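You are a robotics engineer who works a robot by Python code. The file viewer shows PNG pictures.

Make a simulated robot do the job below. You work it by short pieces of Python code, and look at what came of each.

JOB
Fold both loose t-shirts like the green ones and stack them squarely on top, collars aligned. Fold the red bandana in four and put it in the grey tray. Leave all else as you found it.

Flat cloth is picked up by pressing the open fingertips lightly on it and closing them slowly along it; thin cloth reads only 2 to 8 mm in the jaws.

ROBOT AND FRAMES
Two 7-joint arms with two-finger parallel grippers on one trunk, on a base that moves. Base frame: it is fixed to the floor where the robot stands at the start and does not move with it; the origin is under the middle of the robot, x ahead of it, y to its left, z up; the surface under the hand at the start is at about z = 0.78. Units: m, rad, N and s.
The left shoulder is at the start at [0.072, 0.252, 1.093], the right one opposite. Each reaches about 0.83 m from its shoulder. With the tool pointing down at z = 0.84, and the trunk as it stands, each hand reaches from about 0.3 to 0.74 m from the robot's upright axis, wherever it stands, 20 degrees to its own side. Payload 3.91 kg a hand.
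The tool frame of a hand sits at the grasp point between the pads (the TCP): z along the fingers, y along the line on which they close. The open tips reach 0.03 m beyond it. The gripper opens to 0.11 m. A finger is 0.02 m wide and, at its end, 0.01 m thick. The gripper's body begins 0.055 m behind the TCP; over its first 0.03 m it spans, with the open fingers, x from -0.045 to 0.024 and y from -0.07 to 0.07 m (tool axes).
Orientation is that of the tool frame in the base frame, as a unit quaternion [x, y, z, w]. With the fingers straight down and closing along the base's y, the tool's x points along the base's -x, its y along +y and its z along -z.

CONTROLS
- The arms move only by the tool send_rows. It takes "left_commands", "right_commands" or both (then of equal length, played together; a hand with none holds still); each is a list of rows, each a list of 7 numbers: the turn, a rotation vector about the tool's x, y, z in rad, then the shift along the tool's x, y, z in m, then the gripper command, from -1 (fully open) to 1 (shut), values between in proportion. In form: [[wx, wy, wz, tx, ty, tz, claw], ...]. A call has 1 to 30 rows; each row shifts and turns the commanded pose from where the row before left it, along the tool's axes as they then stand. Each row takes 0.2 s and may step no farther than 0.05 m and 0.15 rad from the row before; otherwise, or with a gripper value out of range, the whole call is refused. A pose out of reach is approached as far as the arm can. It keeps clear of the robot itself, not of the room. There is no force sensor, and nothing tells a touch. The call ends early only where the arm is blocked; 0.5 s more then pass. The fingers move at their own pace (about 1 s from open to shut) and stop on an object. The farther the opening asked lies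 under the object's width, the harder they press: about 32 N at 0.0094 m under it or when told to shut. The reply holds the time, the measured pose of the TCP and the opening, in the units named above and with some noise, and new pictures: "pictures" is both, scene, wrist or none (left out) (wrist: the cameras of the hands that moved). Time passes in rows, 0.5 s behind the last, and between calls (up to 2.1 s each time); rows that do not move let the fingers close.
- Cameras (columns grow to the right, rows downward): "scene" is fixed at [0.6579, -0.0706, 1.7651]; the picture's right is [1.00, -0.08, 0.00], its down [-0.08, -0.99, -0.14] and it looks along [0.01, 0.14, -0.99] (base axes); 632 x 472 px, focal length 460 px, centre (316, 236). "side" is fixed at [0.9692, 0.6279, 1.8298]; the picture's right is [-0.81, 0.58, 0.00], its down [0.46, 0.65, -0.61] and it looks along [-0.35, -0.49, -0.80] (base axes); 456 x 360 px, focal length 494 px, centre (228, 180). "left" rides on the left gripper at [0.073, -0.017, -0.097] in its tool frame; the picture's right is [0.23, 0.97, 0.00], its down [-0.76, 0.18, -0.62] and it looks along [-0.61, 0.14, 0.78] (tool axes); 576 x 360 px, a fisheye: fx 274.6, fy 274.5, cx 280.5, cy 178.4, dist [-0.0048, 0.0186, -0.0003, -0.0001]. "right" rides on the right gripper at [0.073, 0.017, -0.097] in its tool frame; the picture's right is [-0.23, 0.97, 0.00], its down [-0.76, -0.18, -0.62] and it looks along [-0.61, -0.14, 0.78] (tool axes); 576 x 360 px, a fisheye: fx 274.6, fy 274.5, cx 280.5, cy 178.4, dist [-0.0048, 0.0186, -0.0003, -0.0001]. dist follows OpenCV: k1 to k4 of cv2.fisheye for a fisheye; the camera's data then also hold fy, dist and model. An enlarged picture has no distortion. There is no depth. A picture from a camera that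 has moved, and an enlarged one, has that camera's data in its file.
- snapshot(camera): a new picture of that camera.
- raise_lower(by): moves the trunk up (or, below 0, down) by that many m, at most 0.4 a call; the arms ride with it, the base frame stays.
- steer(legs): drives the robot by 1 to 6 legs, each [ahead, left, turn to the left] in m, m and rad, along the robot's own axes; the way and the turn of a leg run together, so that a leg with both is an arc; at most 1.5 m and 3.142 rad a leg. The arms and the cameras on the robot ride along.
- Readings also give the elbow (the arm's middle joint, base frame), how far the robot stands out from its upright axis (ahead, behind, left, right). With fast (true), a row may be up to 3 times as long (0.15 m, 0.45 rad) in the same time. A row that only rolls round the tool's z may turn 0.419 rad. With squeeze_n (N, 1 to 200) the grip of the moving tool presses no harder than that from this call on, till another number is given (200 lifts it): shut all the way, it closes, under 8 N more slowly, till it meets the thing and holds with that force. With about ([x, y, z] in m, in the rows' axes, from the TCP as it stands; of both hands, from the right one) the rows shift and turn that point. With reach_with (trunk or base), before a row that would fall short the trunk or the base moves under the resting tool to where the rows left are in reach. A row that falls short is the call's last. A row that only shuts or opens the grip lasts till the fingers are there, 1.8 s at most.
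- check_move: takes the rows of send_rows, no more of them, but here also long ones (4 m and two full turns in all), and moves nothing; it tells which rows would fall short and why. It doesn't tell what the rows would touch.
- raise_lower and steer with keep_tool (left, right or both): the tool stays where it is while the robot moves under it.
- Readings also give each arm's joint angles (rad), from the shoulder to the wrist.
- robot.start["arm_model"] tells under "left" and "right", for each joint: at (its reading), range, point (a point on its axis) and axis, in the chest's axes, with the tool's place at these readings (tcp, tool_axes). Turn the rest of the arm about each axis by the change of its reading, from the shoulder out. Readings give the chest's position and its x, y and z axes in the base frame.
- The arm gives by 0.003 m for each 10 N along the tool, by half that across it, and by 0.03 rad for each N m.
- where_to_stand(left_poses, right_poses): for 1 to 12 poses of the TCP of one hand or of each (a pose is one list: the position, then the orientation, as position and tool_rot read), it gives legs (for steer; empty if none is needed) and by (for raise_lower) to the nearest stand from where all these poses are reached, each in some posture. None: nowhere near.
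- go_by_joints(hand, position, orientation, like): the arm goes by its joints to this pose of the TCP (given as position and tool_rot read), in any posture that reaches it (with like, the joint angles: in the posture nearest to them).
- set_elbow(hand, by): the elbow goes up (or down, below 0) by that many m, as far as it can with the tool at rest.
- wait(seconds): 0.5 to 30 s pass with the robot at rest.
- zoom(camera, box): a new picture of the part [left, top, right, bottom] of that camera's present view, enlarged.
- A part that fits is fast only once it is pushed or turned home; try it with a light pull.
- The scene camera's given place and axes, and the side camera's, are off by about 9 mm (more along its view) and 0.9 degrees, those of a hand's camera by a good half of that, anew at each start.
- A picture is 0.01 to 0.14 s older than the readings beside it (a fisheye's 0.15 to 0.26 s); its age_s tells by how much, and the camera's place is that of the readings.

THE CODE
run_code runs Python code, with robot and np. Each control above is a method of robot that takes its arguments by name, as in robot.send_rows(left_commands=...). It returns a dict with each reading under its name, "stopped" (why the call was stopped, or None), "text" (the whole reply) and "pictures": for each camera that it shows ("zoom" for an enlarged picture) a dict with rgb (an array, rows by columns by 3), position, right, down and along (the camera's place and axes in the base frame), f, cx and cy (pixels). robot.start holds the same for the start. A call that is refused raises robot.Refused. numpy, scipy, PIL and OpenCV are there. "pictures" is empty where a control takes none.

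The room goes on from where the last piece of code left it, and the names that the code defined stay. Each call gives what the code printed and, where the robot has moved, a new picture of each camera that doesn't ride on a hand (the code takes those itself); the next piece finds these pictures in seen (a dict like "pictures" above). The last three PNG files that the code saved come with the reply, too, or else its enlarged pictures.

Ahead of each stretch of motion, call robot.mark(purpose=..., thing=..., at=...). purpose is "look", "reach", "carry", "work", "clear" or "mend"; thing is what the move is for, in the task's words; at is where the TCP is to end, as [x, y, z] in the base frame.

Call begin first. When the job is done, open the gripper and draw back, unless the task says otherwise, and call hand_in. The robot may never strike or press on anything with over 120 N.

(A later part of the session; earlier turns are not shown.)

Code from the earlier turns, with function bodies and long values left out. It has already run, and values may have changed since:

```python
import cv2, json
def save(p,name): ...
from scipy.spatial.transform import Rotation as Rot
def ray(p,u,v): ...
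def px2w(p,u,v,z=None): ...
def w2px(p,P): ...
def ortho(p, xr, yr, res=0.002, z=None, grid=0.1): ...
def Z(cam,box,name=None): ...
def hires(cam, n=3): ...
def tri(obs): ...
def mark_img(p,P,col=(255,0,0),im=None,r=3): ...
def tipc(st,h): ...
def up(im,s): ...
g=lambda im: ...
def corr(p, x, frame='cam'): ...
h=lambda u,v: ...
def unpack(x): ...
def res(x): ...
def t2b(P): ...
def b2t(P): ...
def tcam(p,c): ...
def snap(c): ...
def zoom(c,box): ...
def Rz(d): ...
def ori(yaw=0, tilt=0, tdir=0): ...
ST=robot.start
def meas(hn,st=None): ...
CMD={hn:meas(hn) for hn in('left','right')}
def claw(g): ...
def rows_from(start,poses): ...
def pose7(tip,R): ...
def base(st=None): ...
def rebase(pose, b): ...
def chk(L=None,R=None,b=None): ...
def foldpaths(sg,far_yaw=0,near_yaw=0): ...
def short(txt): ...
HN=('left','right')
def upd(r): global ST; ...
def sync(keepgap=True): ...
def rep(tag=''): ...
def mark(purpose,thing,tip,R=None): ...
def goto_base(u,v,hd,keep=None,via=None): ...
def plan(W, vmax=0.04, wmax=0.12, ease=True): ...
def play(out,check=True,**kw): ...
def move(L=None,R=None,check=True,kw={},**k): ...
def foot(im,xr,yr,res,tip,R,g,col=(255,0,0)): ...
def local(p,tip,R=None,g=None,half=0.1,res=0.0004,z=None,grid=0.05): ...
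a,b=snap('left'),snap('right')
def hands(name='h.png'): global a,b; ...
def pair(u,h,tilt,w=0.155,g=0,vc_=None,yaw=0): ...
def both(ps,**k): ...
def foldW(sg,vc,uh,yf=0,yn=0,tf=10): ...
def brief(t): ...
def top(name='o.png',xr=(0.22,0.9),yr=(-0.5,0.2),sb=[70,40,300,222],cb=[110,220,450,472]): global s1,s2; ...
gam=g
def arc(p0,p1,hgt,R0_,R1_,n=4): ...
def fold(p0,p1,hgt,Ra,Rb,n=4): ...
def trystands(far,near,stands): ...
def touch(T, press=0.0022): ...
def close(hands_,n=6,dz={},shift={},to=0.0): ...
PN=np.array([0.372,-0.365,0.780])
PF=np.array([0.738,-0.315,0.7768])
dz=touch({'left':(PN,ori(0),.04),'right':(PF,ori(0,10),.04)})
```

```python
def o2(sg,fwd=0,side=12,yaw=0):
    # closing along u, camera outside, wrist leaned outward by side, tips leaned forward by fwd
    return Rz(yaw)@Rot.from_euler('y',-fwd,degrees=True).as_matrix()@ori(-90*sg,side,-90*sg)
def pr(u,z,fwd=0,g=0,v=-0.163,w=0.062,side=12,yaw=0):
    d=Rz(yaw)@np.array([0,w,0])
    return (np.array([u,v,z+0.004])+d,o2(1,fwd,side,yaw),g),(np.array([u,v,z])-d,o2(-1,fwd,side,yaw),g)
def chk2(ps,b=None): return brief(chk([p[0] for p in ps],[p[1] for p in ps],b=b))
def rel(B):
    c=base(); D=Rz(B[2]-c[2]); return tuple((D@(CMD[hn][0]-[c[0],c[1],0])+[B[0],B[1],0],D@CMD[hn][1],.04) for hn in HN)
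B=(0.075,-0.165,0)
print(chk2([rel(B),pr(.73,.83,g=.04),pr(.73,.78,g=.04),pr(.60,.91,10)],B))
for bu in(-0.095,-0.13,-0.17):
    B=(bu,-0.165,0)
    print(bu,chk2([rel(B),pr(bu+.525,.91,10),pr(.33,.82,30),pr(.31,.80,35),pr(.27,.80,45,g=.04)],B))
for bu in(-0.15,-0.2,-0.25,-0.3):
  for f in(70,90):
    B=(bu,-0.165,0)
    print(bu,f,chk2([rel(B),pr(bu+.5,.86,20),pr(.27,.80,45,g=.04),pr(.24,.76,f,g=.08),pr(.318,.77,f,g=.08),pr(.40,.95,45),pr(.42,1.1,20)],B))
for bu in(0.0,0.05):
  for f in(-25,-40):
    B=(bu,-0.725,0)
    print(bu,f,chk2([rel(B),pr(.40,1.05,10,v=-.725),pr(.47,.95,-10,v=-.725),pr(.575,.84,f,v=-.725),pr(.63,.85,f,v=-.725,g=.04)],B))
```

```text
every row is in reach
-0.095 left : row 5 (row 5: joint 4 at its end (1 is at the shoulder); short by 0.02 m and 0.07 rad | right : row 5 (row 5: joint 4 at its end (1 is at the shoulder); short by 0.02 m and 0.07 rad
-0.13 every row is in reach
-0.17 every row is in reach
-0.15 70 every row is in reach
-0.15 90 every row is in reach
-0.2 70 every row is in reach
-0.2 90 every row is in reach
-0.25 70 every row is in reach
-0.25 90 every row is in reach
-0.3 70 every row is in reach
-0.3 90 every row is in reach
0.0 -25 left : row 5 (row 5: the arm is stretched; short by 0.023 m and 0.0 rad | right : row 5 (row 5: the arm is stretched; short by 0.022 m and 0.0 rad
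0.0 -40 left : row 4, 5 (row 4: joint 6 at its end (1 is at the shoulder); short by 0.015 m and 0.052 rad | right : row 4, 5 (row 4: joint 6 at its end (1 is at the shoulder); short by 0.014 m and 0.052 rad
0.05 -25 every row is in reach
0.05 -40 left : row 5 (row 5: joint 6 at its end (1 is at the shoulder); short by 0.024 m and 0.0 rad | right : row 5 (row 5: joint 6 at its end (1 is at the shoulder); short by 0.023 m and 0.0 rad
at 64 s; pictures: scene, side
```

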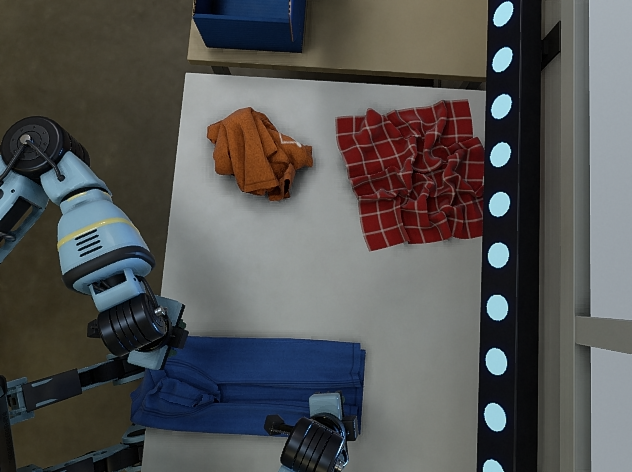

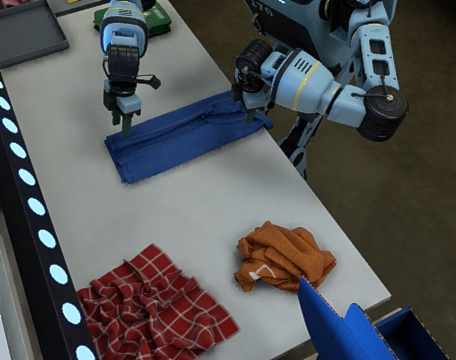

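```python
mark('reach','blue t-shirt hem',[0.73,-0.10,0.78])
goto_base(0.075,-0.165,0); rep()
Lw,Rw=pr(.731,.815,g=.042)
move([([0.64,-0.05,0.87],o2(1,0,12,35),.042),Lw],[([0.73,-0.235,0.85],o2(-1,0,12,-35),.042),Rw]); rep()
hands('h0.png')
save(np.hstack([local(a,Lw[0],Lw[1],.042,z=0.784),local(b,Rw[0],Rw[1],.042,z=0.784)]),'h.png')
```

```text
t=66.7 base=[ 0.077 -0.163 -0.202]
  left tip [0.4704 0.0049 0.8801] err(mm) [0. 0. 0.] rot 0.0 gap 0.0399
  right tip [ 0.736  -0.2033  0.8604] err(mm) [0. 0. 0.] rot 0.0 gap 0.0395
 t=70.5 base=[ 0.077 -0.163 -0.202]
  left tip [ 0.7315 -0.1005  0.8186] err(mm) [ 0.5  0.5 -0.4] rot 0.1 gap 0.0419
  right tip [ 0.7307 -0.2249  0.8154] err(mm) [-0.3  0.1  0.4] rot 0.2 gap 0.0417
at 70 s; pictures: scene, side, h0.png, h.png
```

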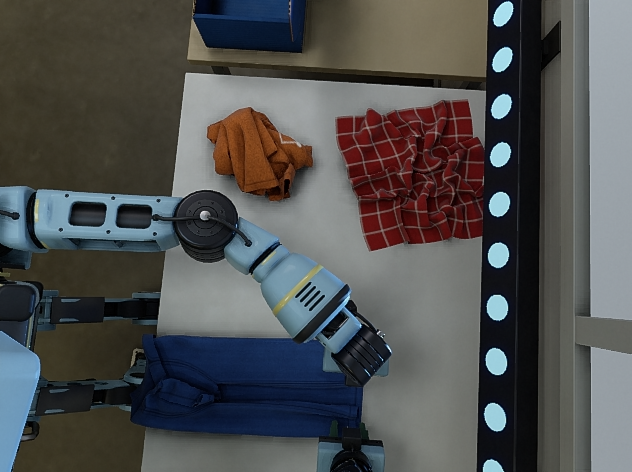

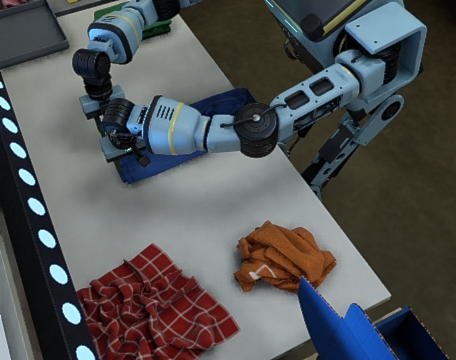

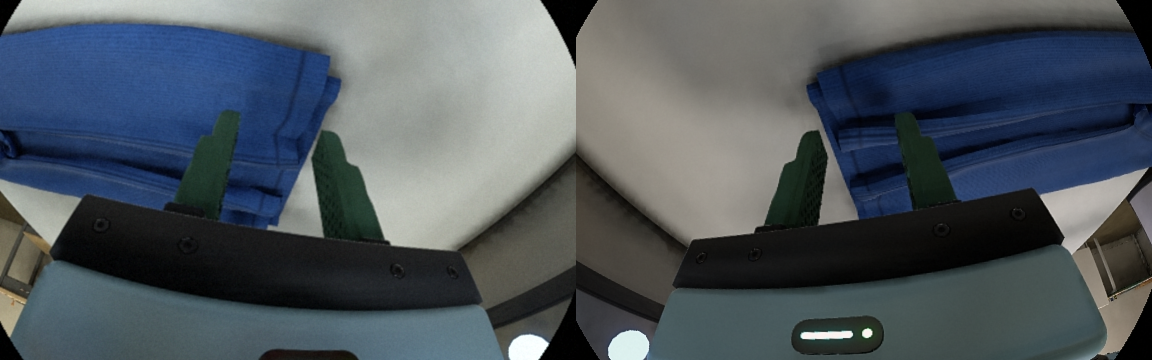

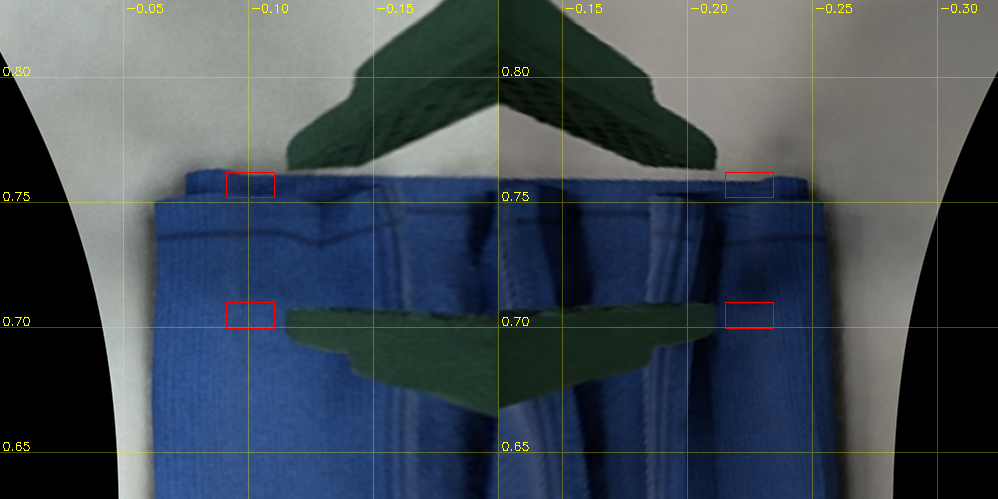

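```python
Lw,Rw=pr(.732,.778,g=.042)
dz=touch({'left':Lw,'right':Rw})
close(HN,dz=dz,shift={'left':[-.013,0,0],'right':[-.013,0,0]}); rep(); hands('h1.png')
if min(ST['left_finger_gap'],ST['right_finger_gap'])>0.003:
    mark('work','blue t-shirt half fold',[0.31,-0.10,0.81])
    both([pr(.70,.82,3),pr(.64,.885,10)],vmax=0.025); rep()
    hands('h0.png'); save(zoom('side',[70,40,300,222]),'s.png')
```

```text
touch z {'left': np.float64(0.7877), 'right': np.float64(0.7822)} {'left': np.float64(0.005668025783240771), 'right': np.float64(0.004181321496329549)}
 t=73.2 base=[ 0.077 -0.163 -0.202]
  left tip [ 0.7191 -0.1016  0.7885] err(mm) [ 0.1 -0.6  3.4] rot 0.5 gap 0.0059
  right tip [ 0.7193 -0.2247  0.7824] err(mm) [0.3 0.3 2.8] rot 0.6 gap 0.0049
 t=75.0 base=[ 0.077 -0.163 -0.202]
  left tip [ 0.6398 -0.1008  0.8889] err(mm) [-0.2  0.2 -0.1] rot 0.1 gap 0.0058
  right tip [ 0.6403 -0.2256  0.885 ] err(mm) [ 0.3 -0.6  0. ] rot 0.2 gap 0.0048
at 75 s; pictures: scene, side, h1.png, h0.png, s.png
```

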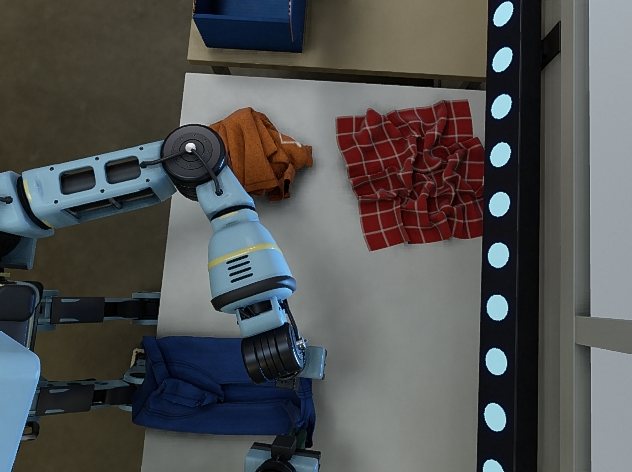

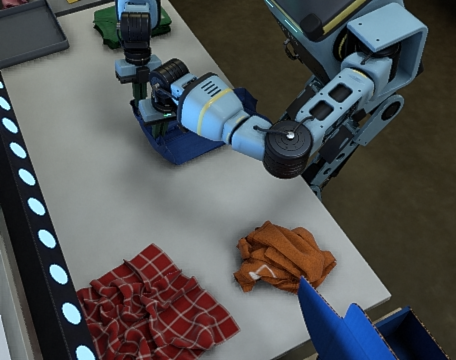

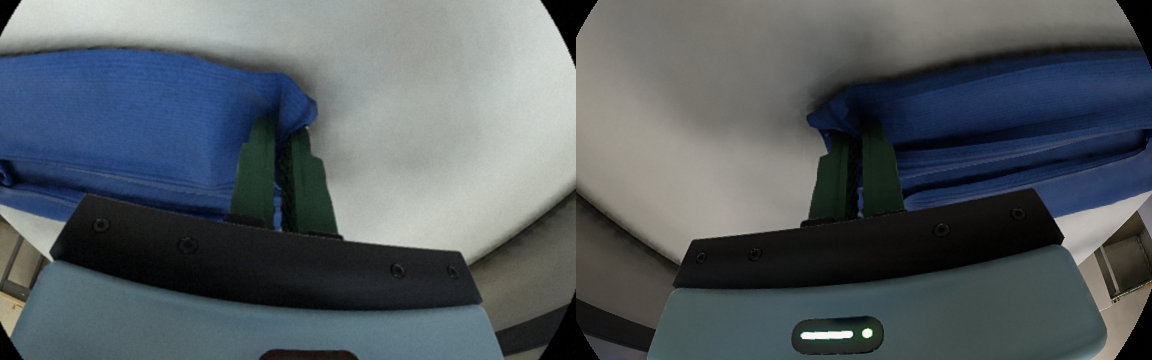

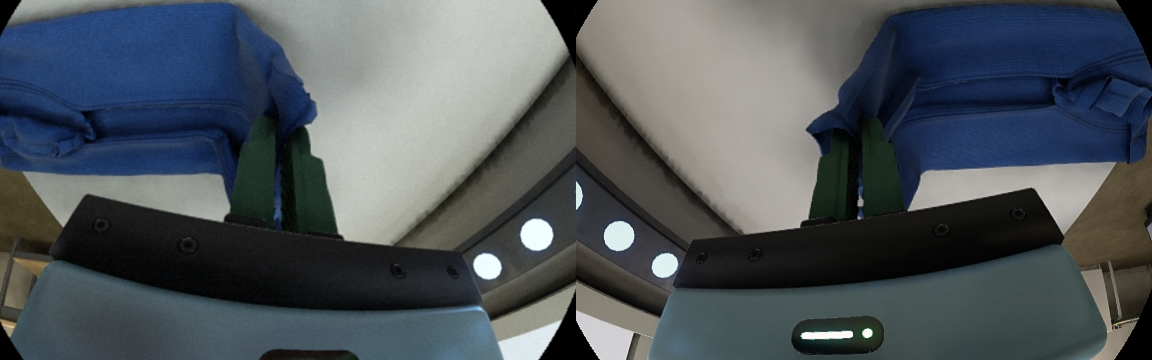

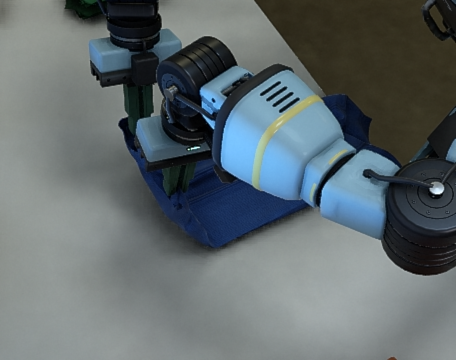

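```python
both([pr(.58,.94,10,v=-.164),pr(.52,.965,10,v=-.166),pr(.455,.925,10,v=-.168)],vmax=0.028); rep()
goto_base(-0.15,-0.168,0,keep='both'); rep()
hands('h0.png'); top()
```

```text
t=77.3 base=[ 0.077 -0.163 -0.202]
  left tip [ 0.4544 -0.1063  0.929 ] err(mm) [-0.6 -0.3  0. ] rot 0.3 gap 0.0058
  right tip [ 0.4539 -0.2298  0.9251] err(mm) [-1.1  0.2  0.1] rot 0.2 gap 0.0048
 t=82.7 base=[-0.151 -0.165  0.314]
  left tip [ 0.4542 -0.1064  0.9292] err(mm) [0. 0. 0.] rot 0.0 gap 0.0058
  right tip [ 0.4539 -0.2302  0.9255] err(mm) [0. 0. 0.] rot 0.0 gap 0.0048
at 83 s; pictures: scene, side, h0.png, o.png
```

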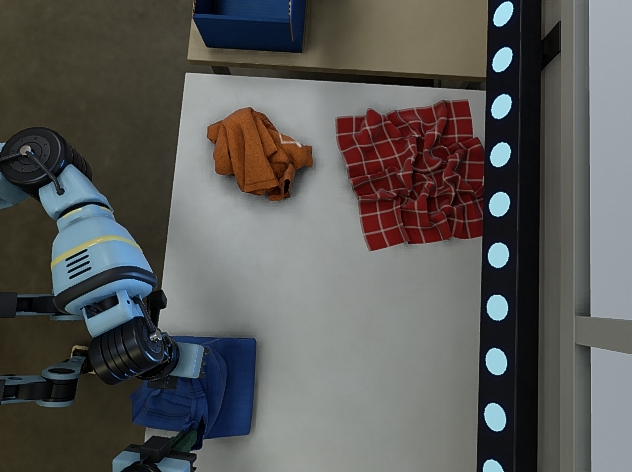

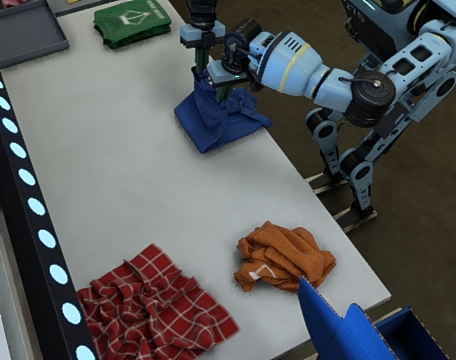

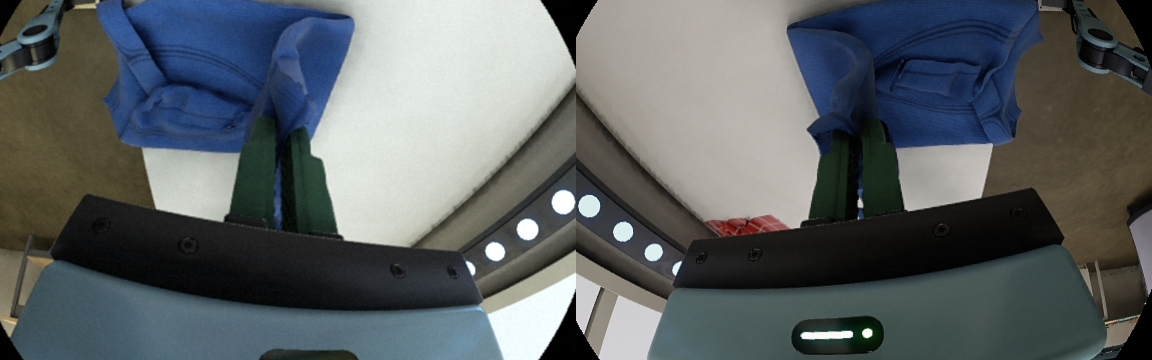

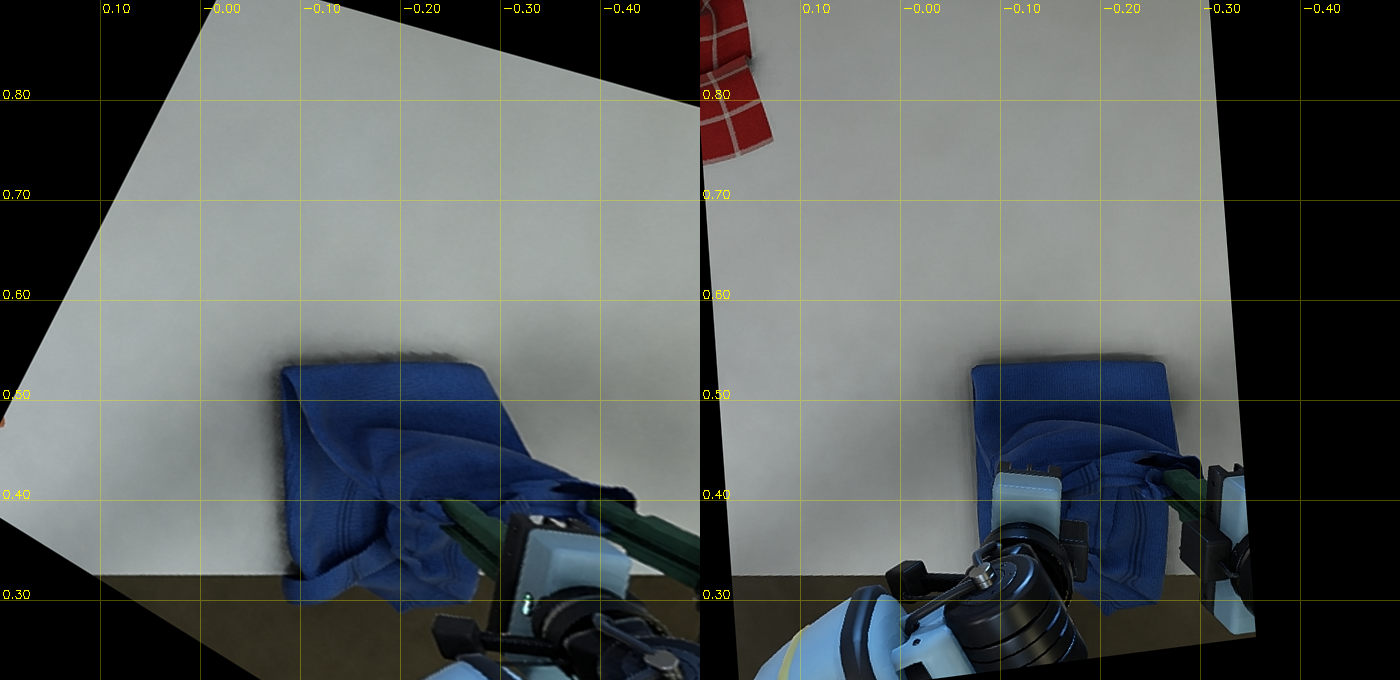

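```python
both([pr(.385,.87,25,v=-.17),pr(.335,.822,42,v=-.171)],vmax=0.022); rep()
hands('h0.png'); top(xr=(0.2,0.65),yr=(-0.4,0.05),sb=[150,60,300,180],cb=[90,300,320,472])
```

```text
t=85.0 base=[-0.151 -0.165  0.314]
  left tip [ 0.3353 -0.1093  0.8255] err(mm) [ 0.3 -0.3 -0.5] rot 0.3 gap 0.0053
  right tip [ 0.3348 -0.2337  0.8215] err(mm) [-0.2 -0.7 -0.5] rot 0.3 gap 0.0045
at 85 s; pictures: scene, side, h0.png, o.png
```

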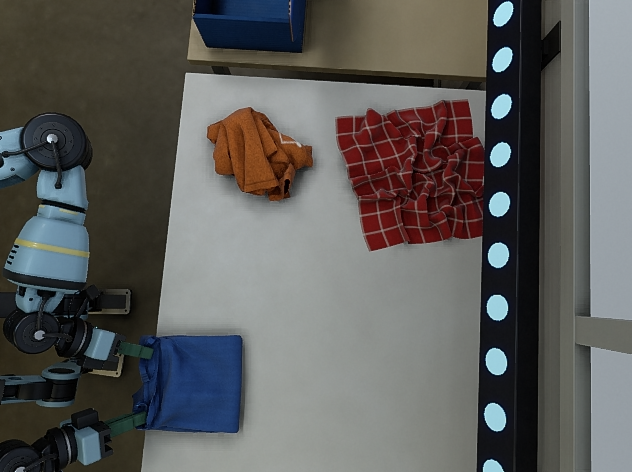

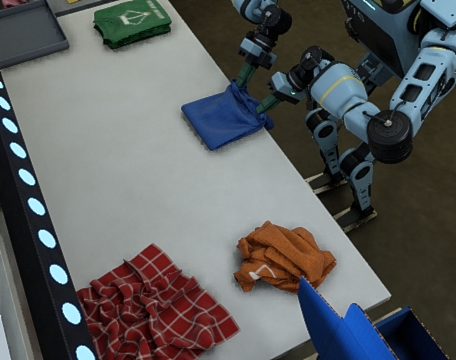

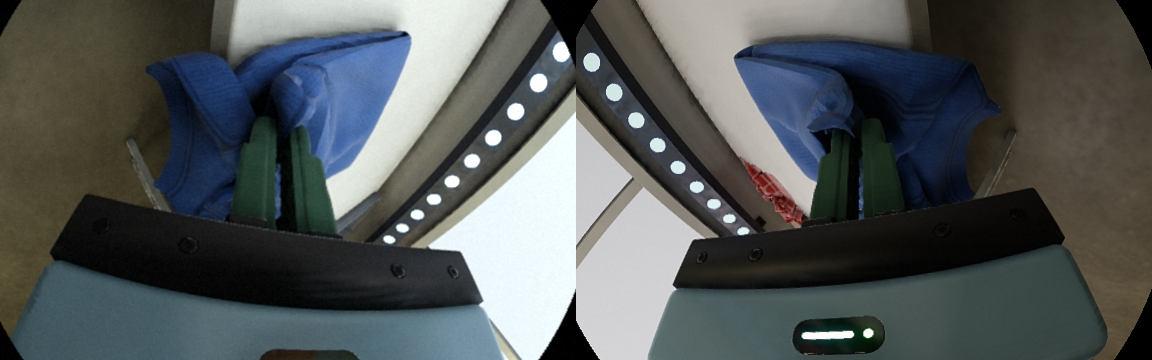

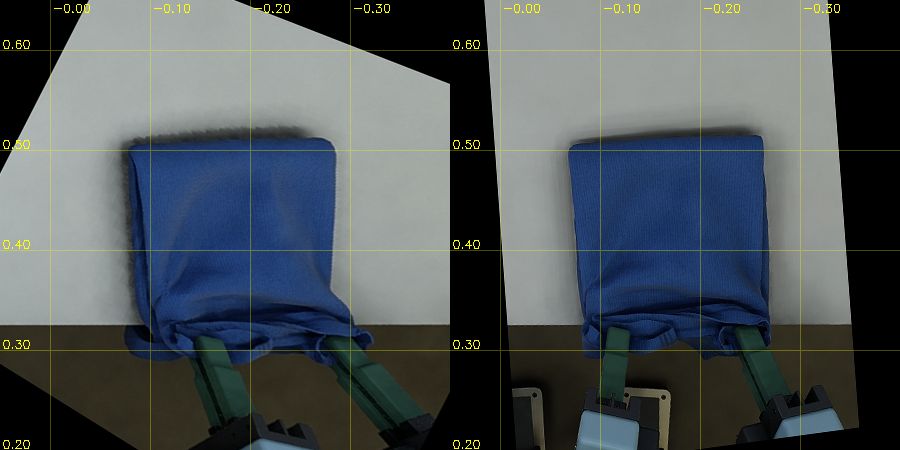

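```python
e=pr(.323,.805,48,v=-.172); e=(e[0],(e[1][0]-[0.006,0,0],e[1][1],0))
both([e],vmax=0.015)
mark('reach','folded blue t-shirt',[0.32,-0.11,0.78],o2(1,85))
both([pr(.308,.803,52,v=-.172,g=.028),pr(.265,.80,62,v=-.172,g=.04),pr(.235,.785,80,v=-.172,g=.07)],vmax=0.025); rep()
hands('h0.png'); top(xr=(0.2,0.65),yr=(-0.4,0.05),sb=[150,60,300,180],cb=[90,300,320,472])
```

```text
t=87.8 base=[-0.151 -0.165  0.314]
  left tip [ 0.2352 -0.1104  0.7894] err(mm) [ 0.2 -0.4  0.4] rot 0.4 gap 0.0704
  right tip [ 0.2346 -0.2347  0.7854] err(mm) [-0.4 -0.7  0.4] rot 0.3 gap 0.0704
at 88 s; pictures: scene, side, h0.png, o.png
```

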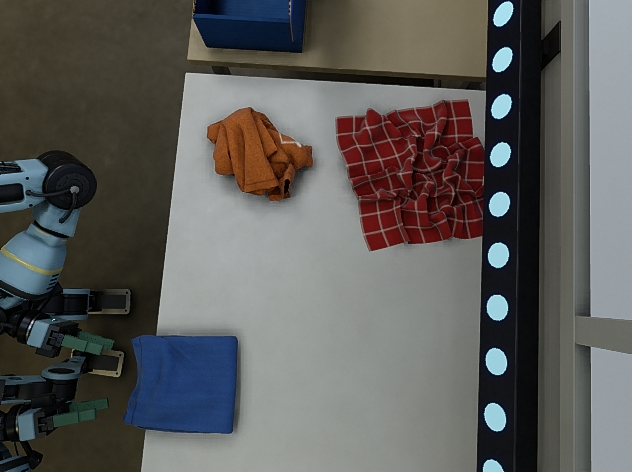

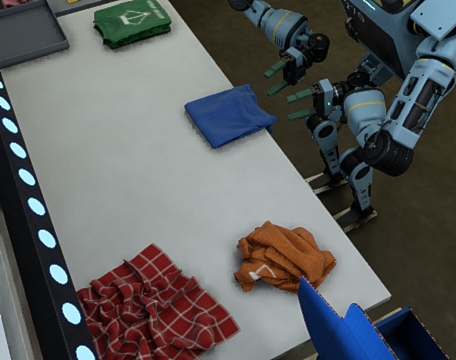

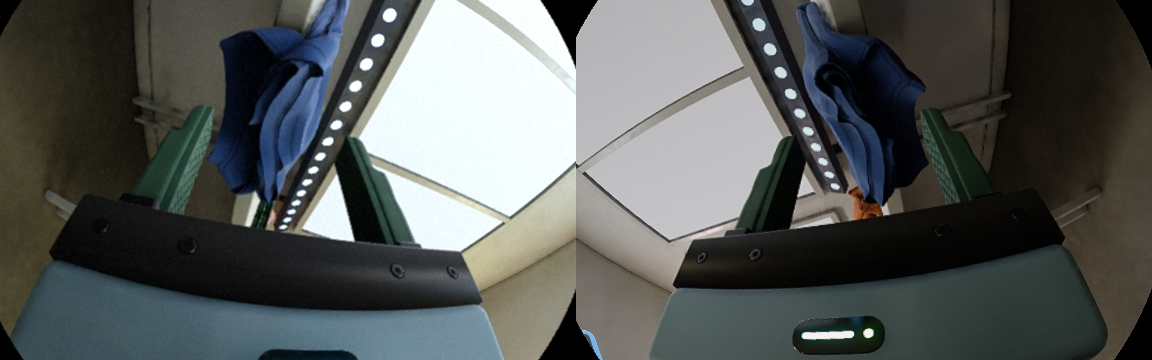

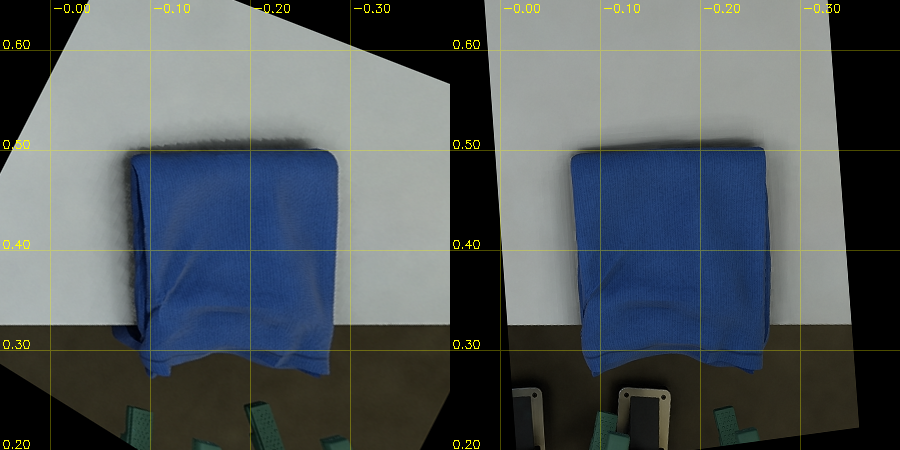

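```python
za=zoom('left',[170,0,390,220]); zb=zoom('right',[186,0,406,220])
save(np.hstack([gam(za['rgb']),gam(zb['rgb'])]),'h.png')
print(za['position'],zb['position'])
# view on the vertical plane u=const
def front(p,u0,vr,zr,res=0.0005):
    vs=np.arange(vr[1],vr[0],-res); zs=np.arange(zr[1],zr[0],-res); Zz,V=np.meshgrid(zs,vs,indexing='ij')
    uv=w2px(p,np.stack([np.full_like(V,u0),V,Zz],-1)).astype(np.float32)
    im=gam(cv2.remap(np.ascontiguousarray(p['rgb']),uv[...,0],uv[...,1],cv2.INTER_CUBIC))
    for z in np.arange(np.ceil(zr[0]/.02)*.02,zr[1],.02):
        r=int((zr[1]-z)/res); cv2.line(im,(0,r),(25,r),(255,255,0),1); cv2.putText(im,'%.2f'%z,(26,r+4),0,0.4,(255,255,0),1)
    for v in np.arange(np.ceil(vr[0]/.05)*.05,vr[1],.05):
        c=int((vr[1]-v)/res); cv2.line(im,(c,0),(c,12),(255,255,0),1); cv2.putText(im,'%.2f'%v,(c+2,22),0,0.4,(255,255,0),1)
    return im
save(np.vstack([front(a,0.30,(-0.33,-0.01),(0.69,0.85)),front(b,0.30,(-0.33,-0.01),(0.69,0.85))]),'f.png')
```

```text
[ 0.1257 -0.015   0.793 ] [ 0.1191 -0.3375  0.7911]
at 88 s; pictures: h.png, f.png
```

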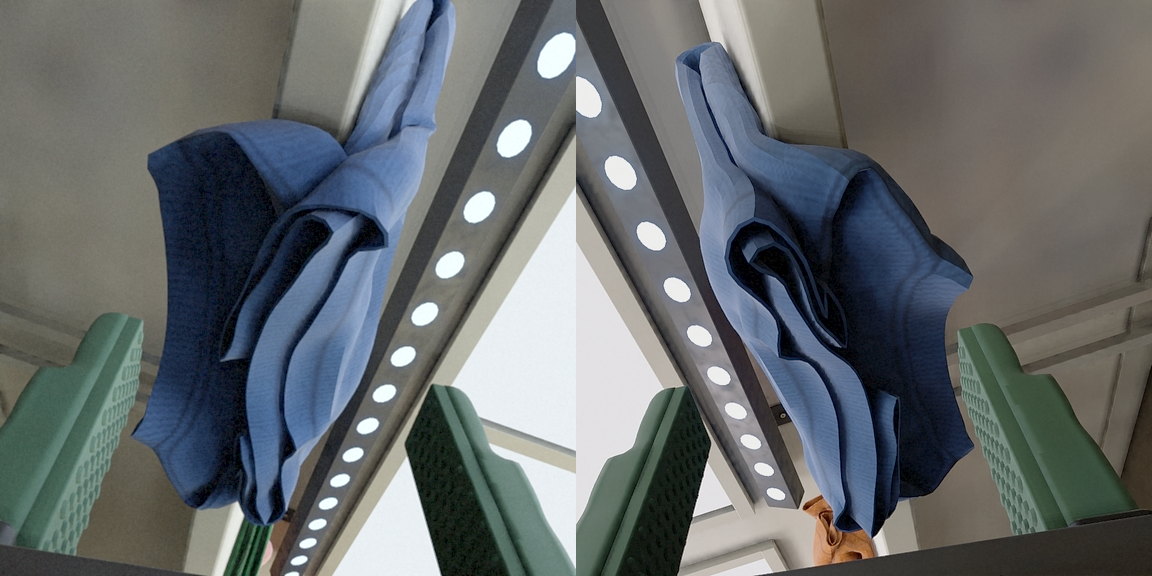

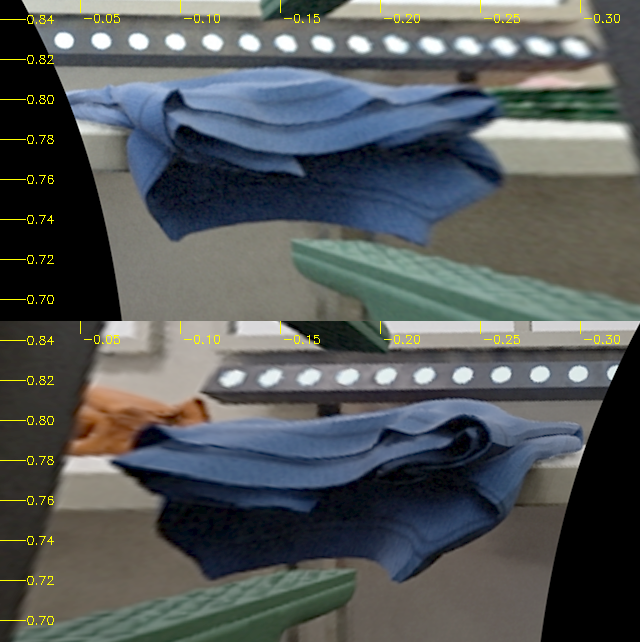

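```python
def sc(u,zl,g,f=92,v=-0.173,w=0.065):
    p=pr(u,zl+g/2,f,g=g,v=v,w=w); return ((p[0][0]+[0,0,0.002],p[0][1],g),p[1])
seq=[sc(.262,.708,.11),sc(.34,.708,.11)]
print(chk2(seq+[sc(.33,.728,.1),sc(.316,.745,.085),sc(.316,.781,0.01)]))
both(seq,vmax=0.03); rep(); hands('h1.png')
both([sc(.330,.728,.10),sc(.316,.746,.085),sc(.315,.765,.058),sc(.315,.776,.04)],vmax=0.015); rep()
za=zoom('left',[170,0,390,220]); zb=zoom('right',[186,0,406,220])
save(np.hstack([gam(za['rgb']),gam(zb['rgb'])]),'h.png'); save(zoom('side',[170,70,320,170]),'s.png')
```

```text
every row is in reach
 t=89.6 base=[-0.151 -0.165  0.314]
  left tip [ 0.3403 -0.1084  0.7686] err(mm) [ 0.3 -0.4 -0.4] rot 0.3 gap 0.1100
  right tip [ 0.3402 -0.2388  0.7629] err(mm) [ 0.2 -0.8 -0.1] rot 0.3 gap 0.1100
 t=91.3 base=[-0.151 -0.165  0.314]
  left tip [ 0.3151 -0.1085  0.8021] err(mm) [ 0.1 -0.5  0.1] rot 0.2 gap 0.0390
  right tip [ 0.3153 -0.2385  0.7955] err(mm) [ 0.3 -0.5 -0.5] rot 0.3 gap 0.0401
at 91 s; pictures: scene, side, h1.png, h.png, s.png
```

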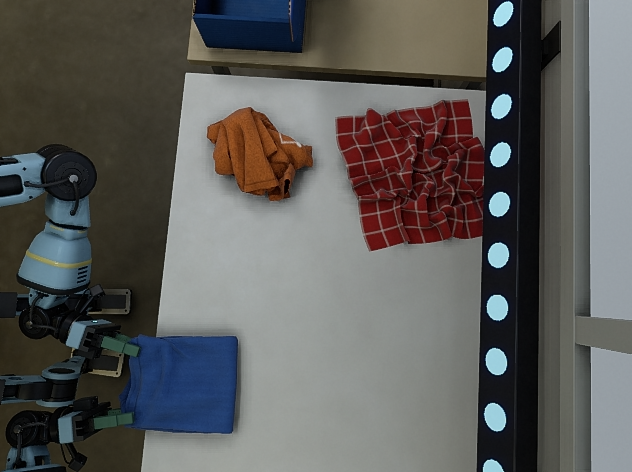

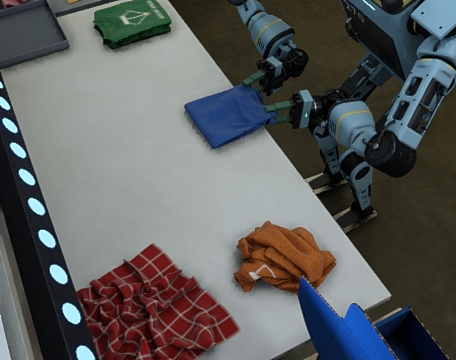

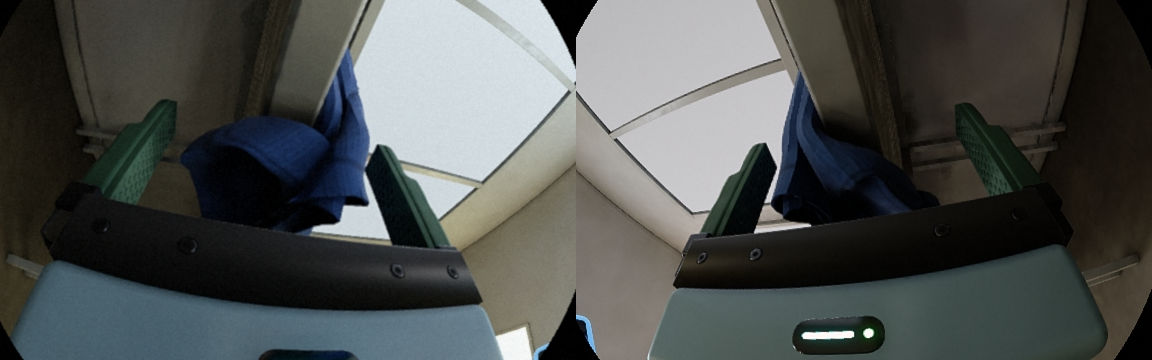

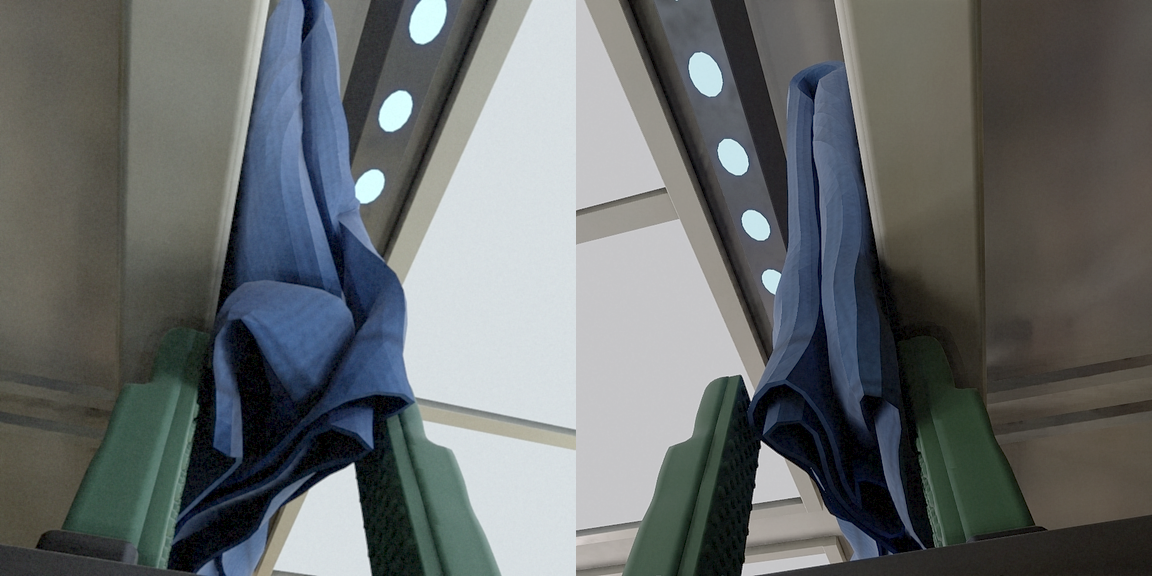

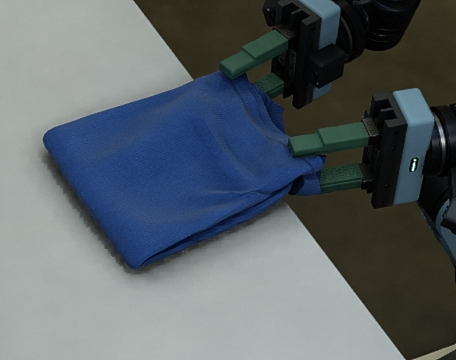

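```python
close(HN,n=4,shift={'left':[0,0,-.011],'right':[0,0,-.011]}); rep()
mark('carry','folded blue t-shirt',[0.58,-0.66,0.84],o2(1,-25))
def pq(u,z,f,v=-0.173,g=0,yaw=0): return pr(u,z,f,g=g,v=v,w=0.065,yaw=yaw)
both([pq(.32,.83,78),pq(.345,.93,50),pq(.36,1.04,20)],vmax=0.03); rep()
hands('h1.png'); save(zoom('side',[130,10,330,170]),'s.png')
```

```text
t=93.1 base=[-0.151 -0.165  0.314]
  left tip [ 0.3149 -0.1085  0.7907] err(mm) [-0.1 -0.5 -0.3] rot 0.3 gap 0.0085
  right tip [ 0.315  -0.2383  0.7849] err(mm) [-0.  -0.3 -0.1] rot 0.3 gap 0.0077
 t=96.1 base=[-0.151 -0.165  0.314]
  left tip [ 0.3597 -0.1082  1.044 ] err(mm) [-0.3 -0.2 -0. ] rot 0.4 gap 0.0081
  right tip [ 0.3598 -0.2382  1.04  ] err(mm) [-0.2 -0.2  0. ] rot 0.1 gap 0.0076
at 96 s; pictures: scene, side, h1.png, s.png
```

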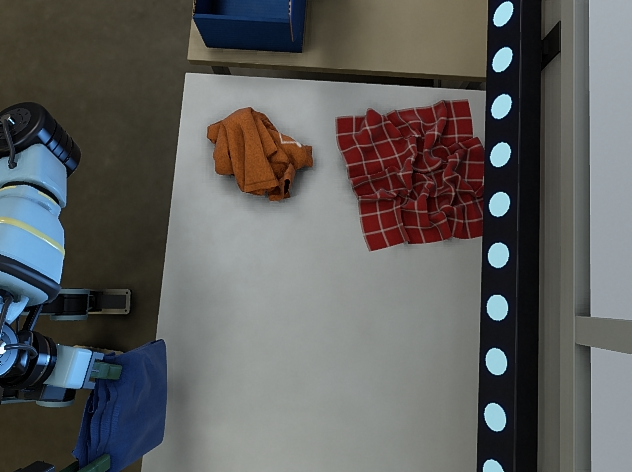

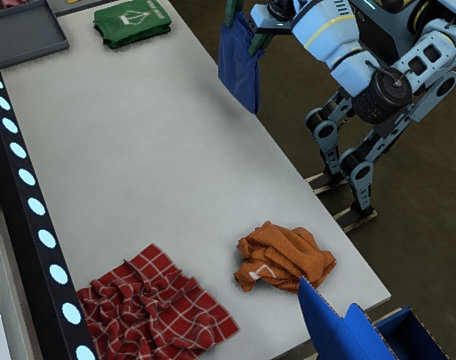

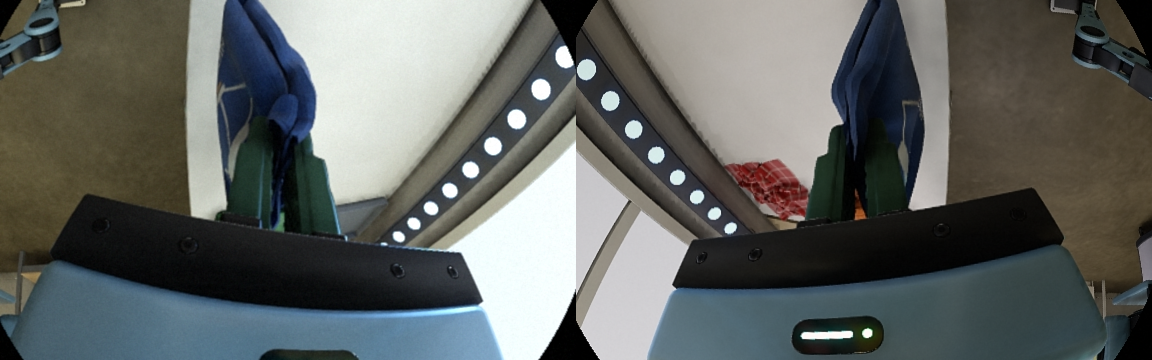

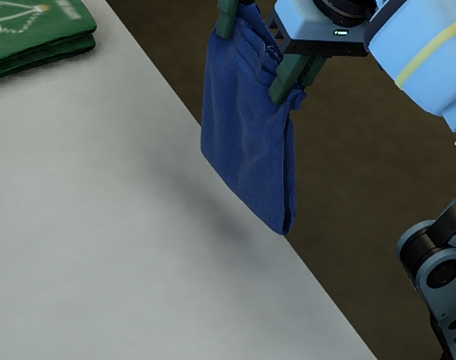

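```python
z=zoom('side',[130,10,330,170]); sc_=snap('scene')
print(tri([(z,285,235),(sc_,164,341)]),tri([(z,202,150),(sc_,163,443)]))
za=zoom('left',[0,170,190,360]); zb=zoom('left',[330,170,520,360])
save(np.hstack([gam(za['rgb']),gam(zb['rgb'])]),'h.png')
for uv in[(10,262),(25,300),(40,255),(385,205)]: print(uv,ray(a,*uv)[1],px2w(a,*uv,0.0))
```

```text
(array([ 0.3659, -0.0812,  0.8538]), array([0.0027, 0.0027])) (array([ 0.3876, -0.2664,  0.8565]), array([0.0013, 0.0013]))
(10, 262) [-0.5896 -0.7362 -0.3322] [-1.7167 -2.539   0.    ]
(25, 300) [-0.5596 -0.7964 -0.2295] [-2.4731 -3.9684  0.    ]
(40, 255) [-0.5024 -0.7813 -0.3703] [-1.2403 -2.418   0.    ]
(385, 205) [ 0.6668 -0.6738 -0.3184] [ 2.6948 -2.425   0.    ]
at 97 s; pictures: h.png
```

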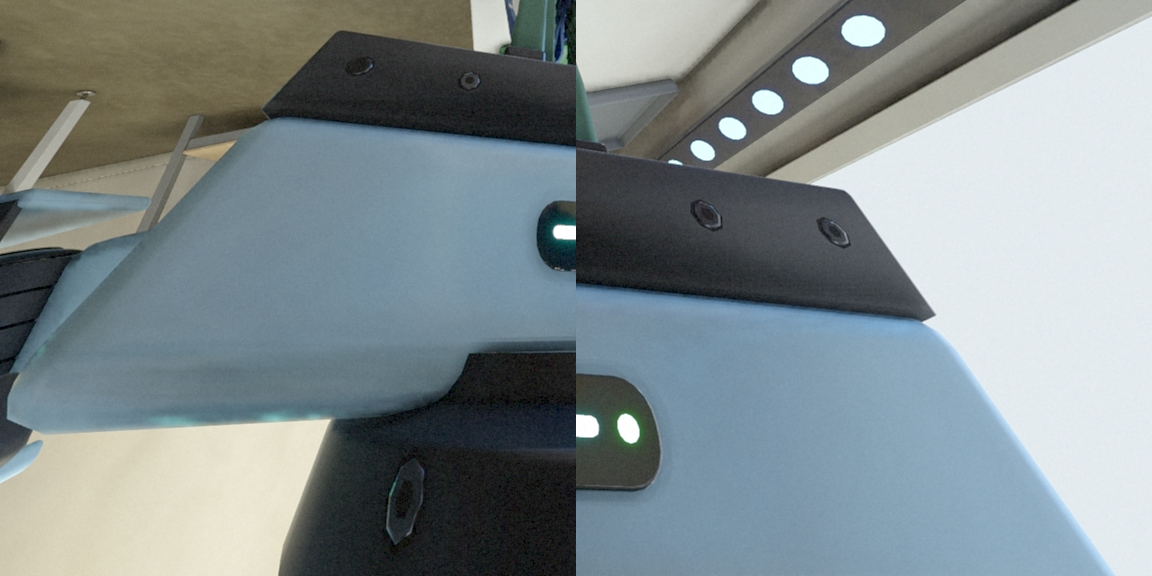

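```python
goto_base(0.04,-0.716,0); rep()
hands('h1.png'); save(zoom('side',[40,0,240,158]),'s.png')
save(np.hstack([ortho(a,(0.3,0.7),(-0.92,-0.52),0.0007,z=0.818,grid=.05),ortho(b,(0.3,0.7),(-0.92,-0.52),0.0007,z=0.812,grid=.05)]),'o.png')
```

```text
t=103.1 base=[ 0.039 -0.712  0.199]
  left tip [ 0.5519 -0.6587  1.0441] err(mm) [0. 0. 0.] rot 0.0 gap 0.0081
  right tip [ 0.5517 -0.7888  1.0394] err(mm) [0. 0. 0.] rot 0.0 gap 0.0076
at 103 s; pictures: scene, side, h1.png, s.png, o.png
```

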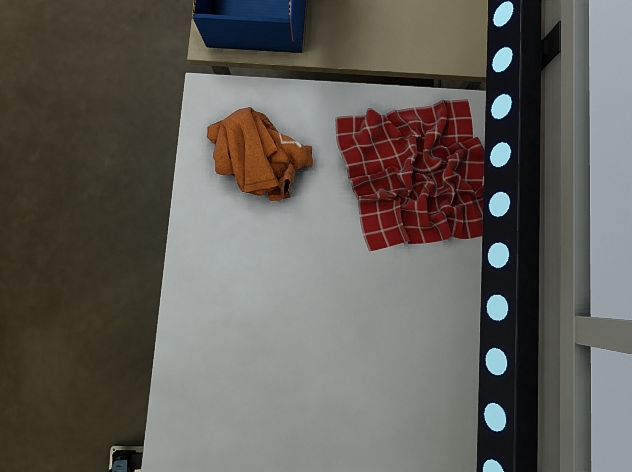

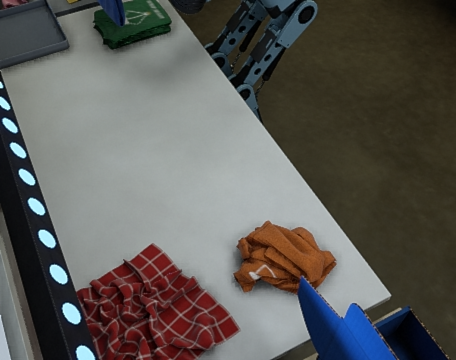

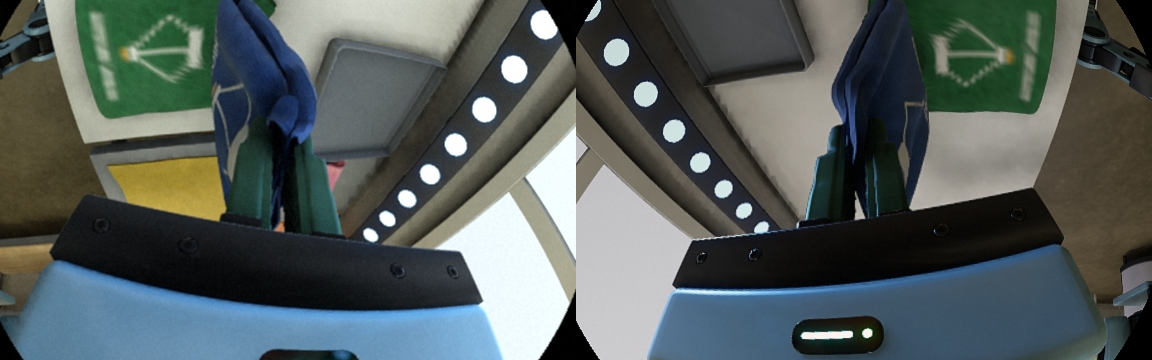

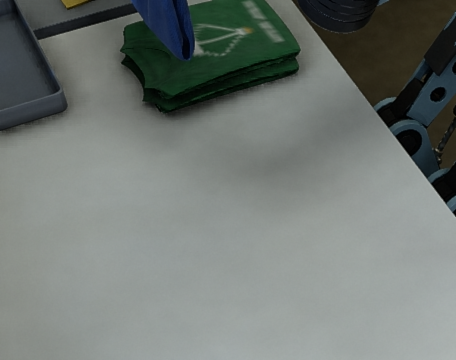

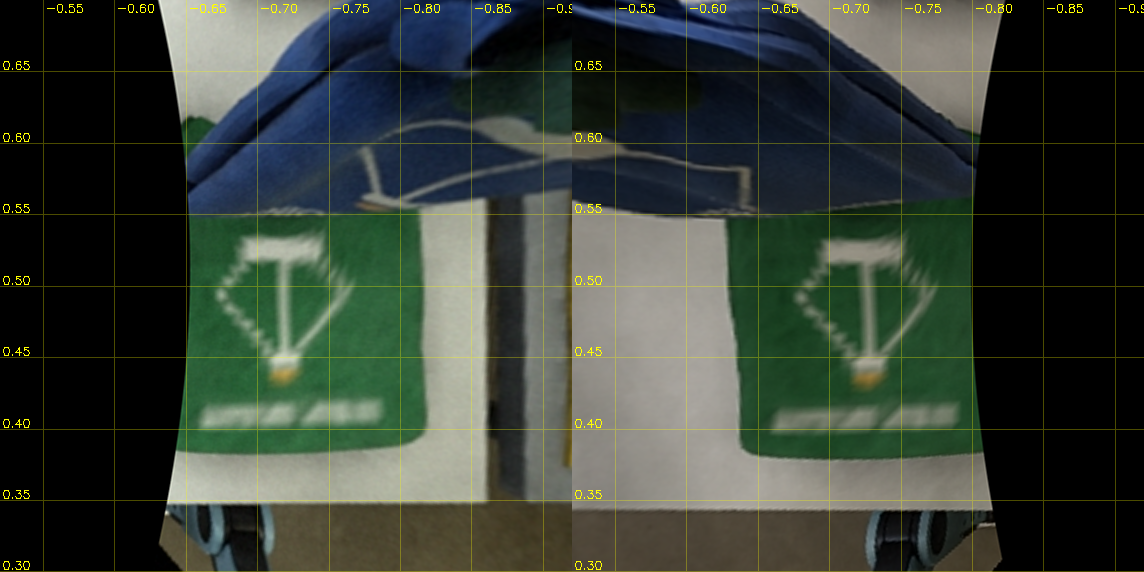

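```python
both([pq(.45,1.035,10,v=-.728,yaw=-1),pq(.388,1.008,3,v=-.731,yaw=-2)],vmax=0.03); rep()
upd(robot.wait(seconds=0.5))
hands('h1.png'); z=zoom('side',[85,0,205,95]); save(z,'s.png')
za=zoom('left',[150,0,390,200]); zb=zoom('right',[186,0,426,200])
save(np.hstack([gam(za['rgb']),gam(zb['rgb'])]),'h.png')
```

```text
t=105.2 base=[ 0.039 -0.712  0.199]
  left tip [ 0.3904 -0.6659  1.0114] err(mm) [ 0.1  0.2 -0.6] rot 0.3 gap 0.0081
  right tip [ 0.3856 -0.7955  1.0081] err(mm) [-0.1  0.4  0.1] rot 0.3 gap 0.0076
at 106 s; pictures: scene, side, h1.png, s.png, h.png
```

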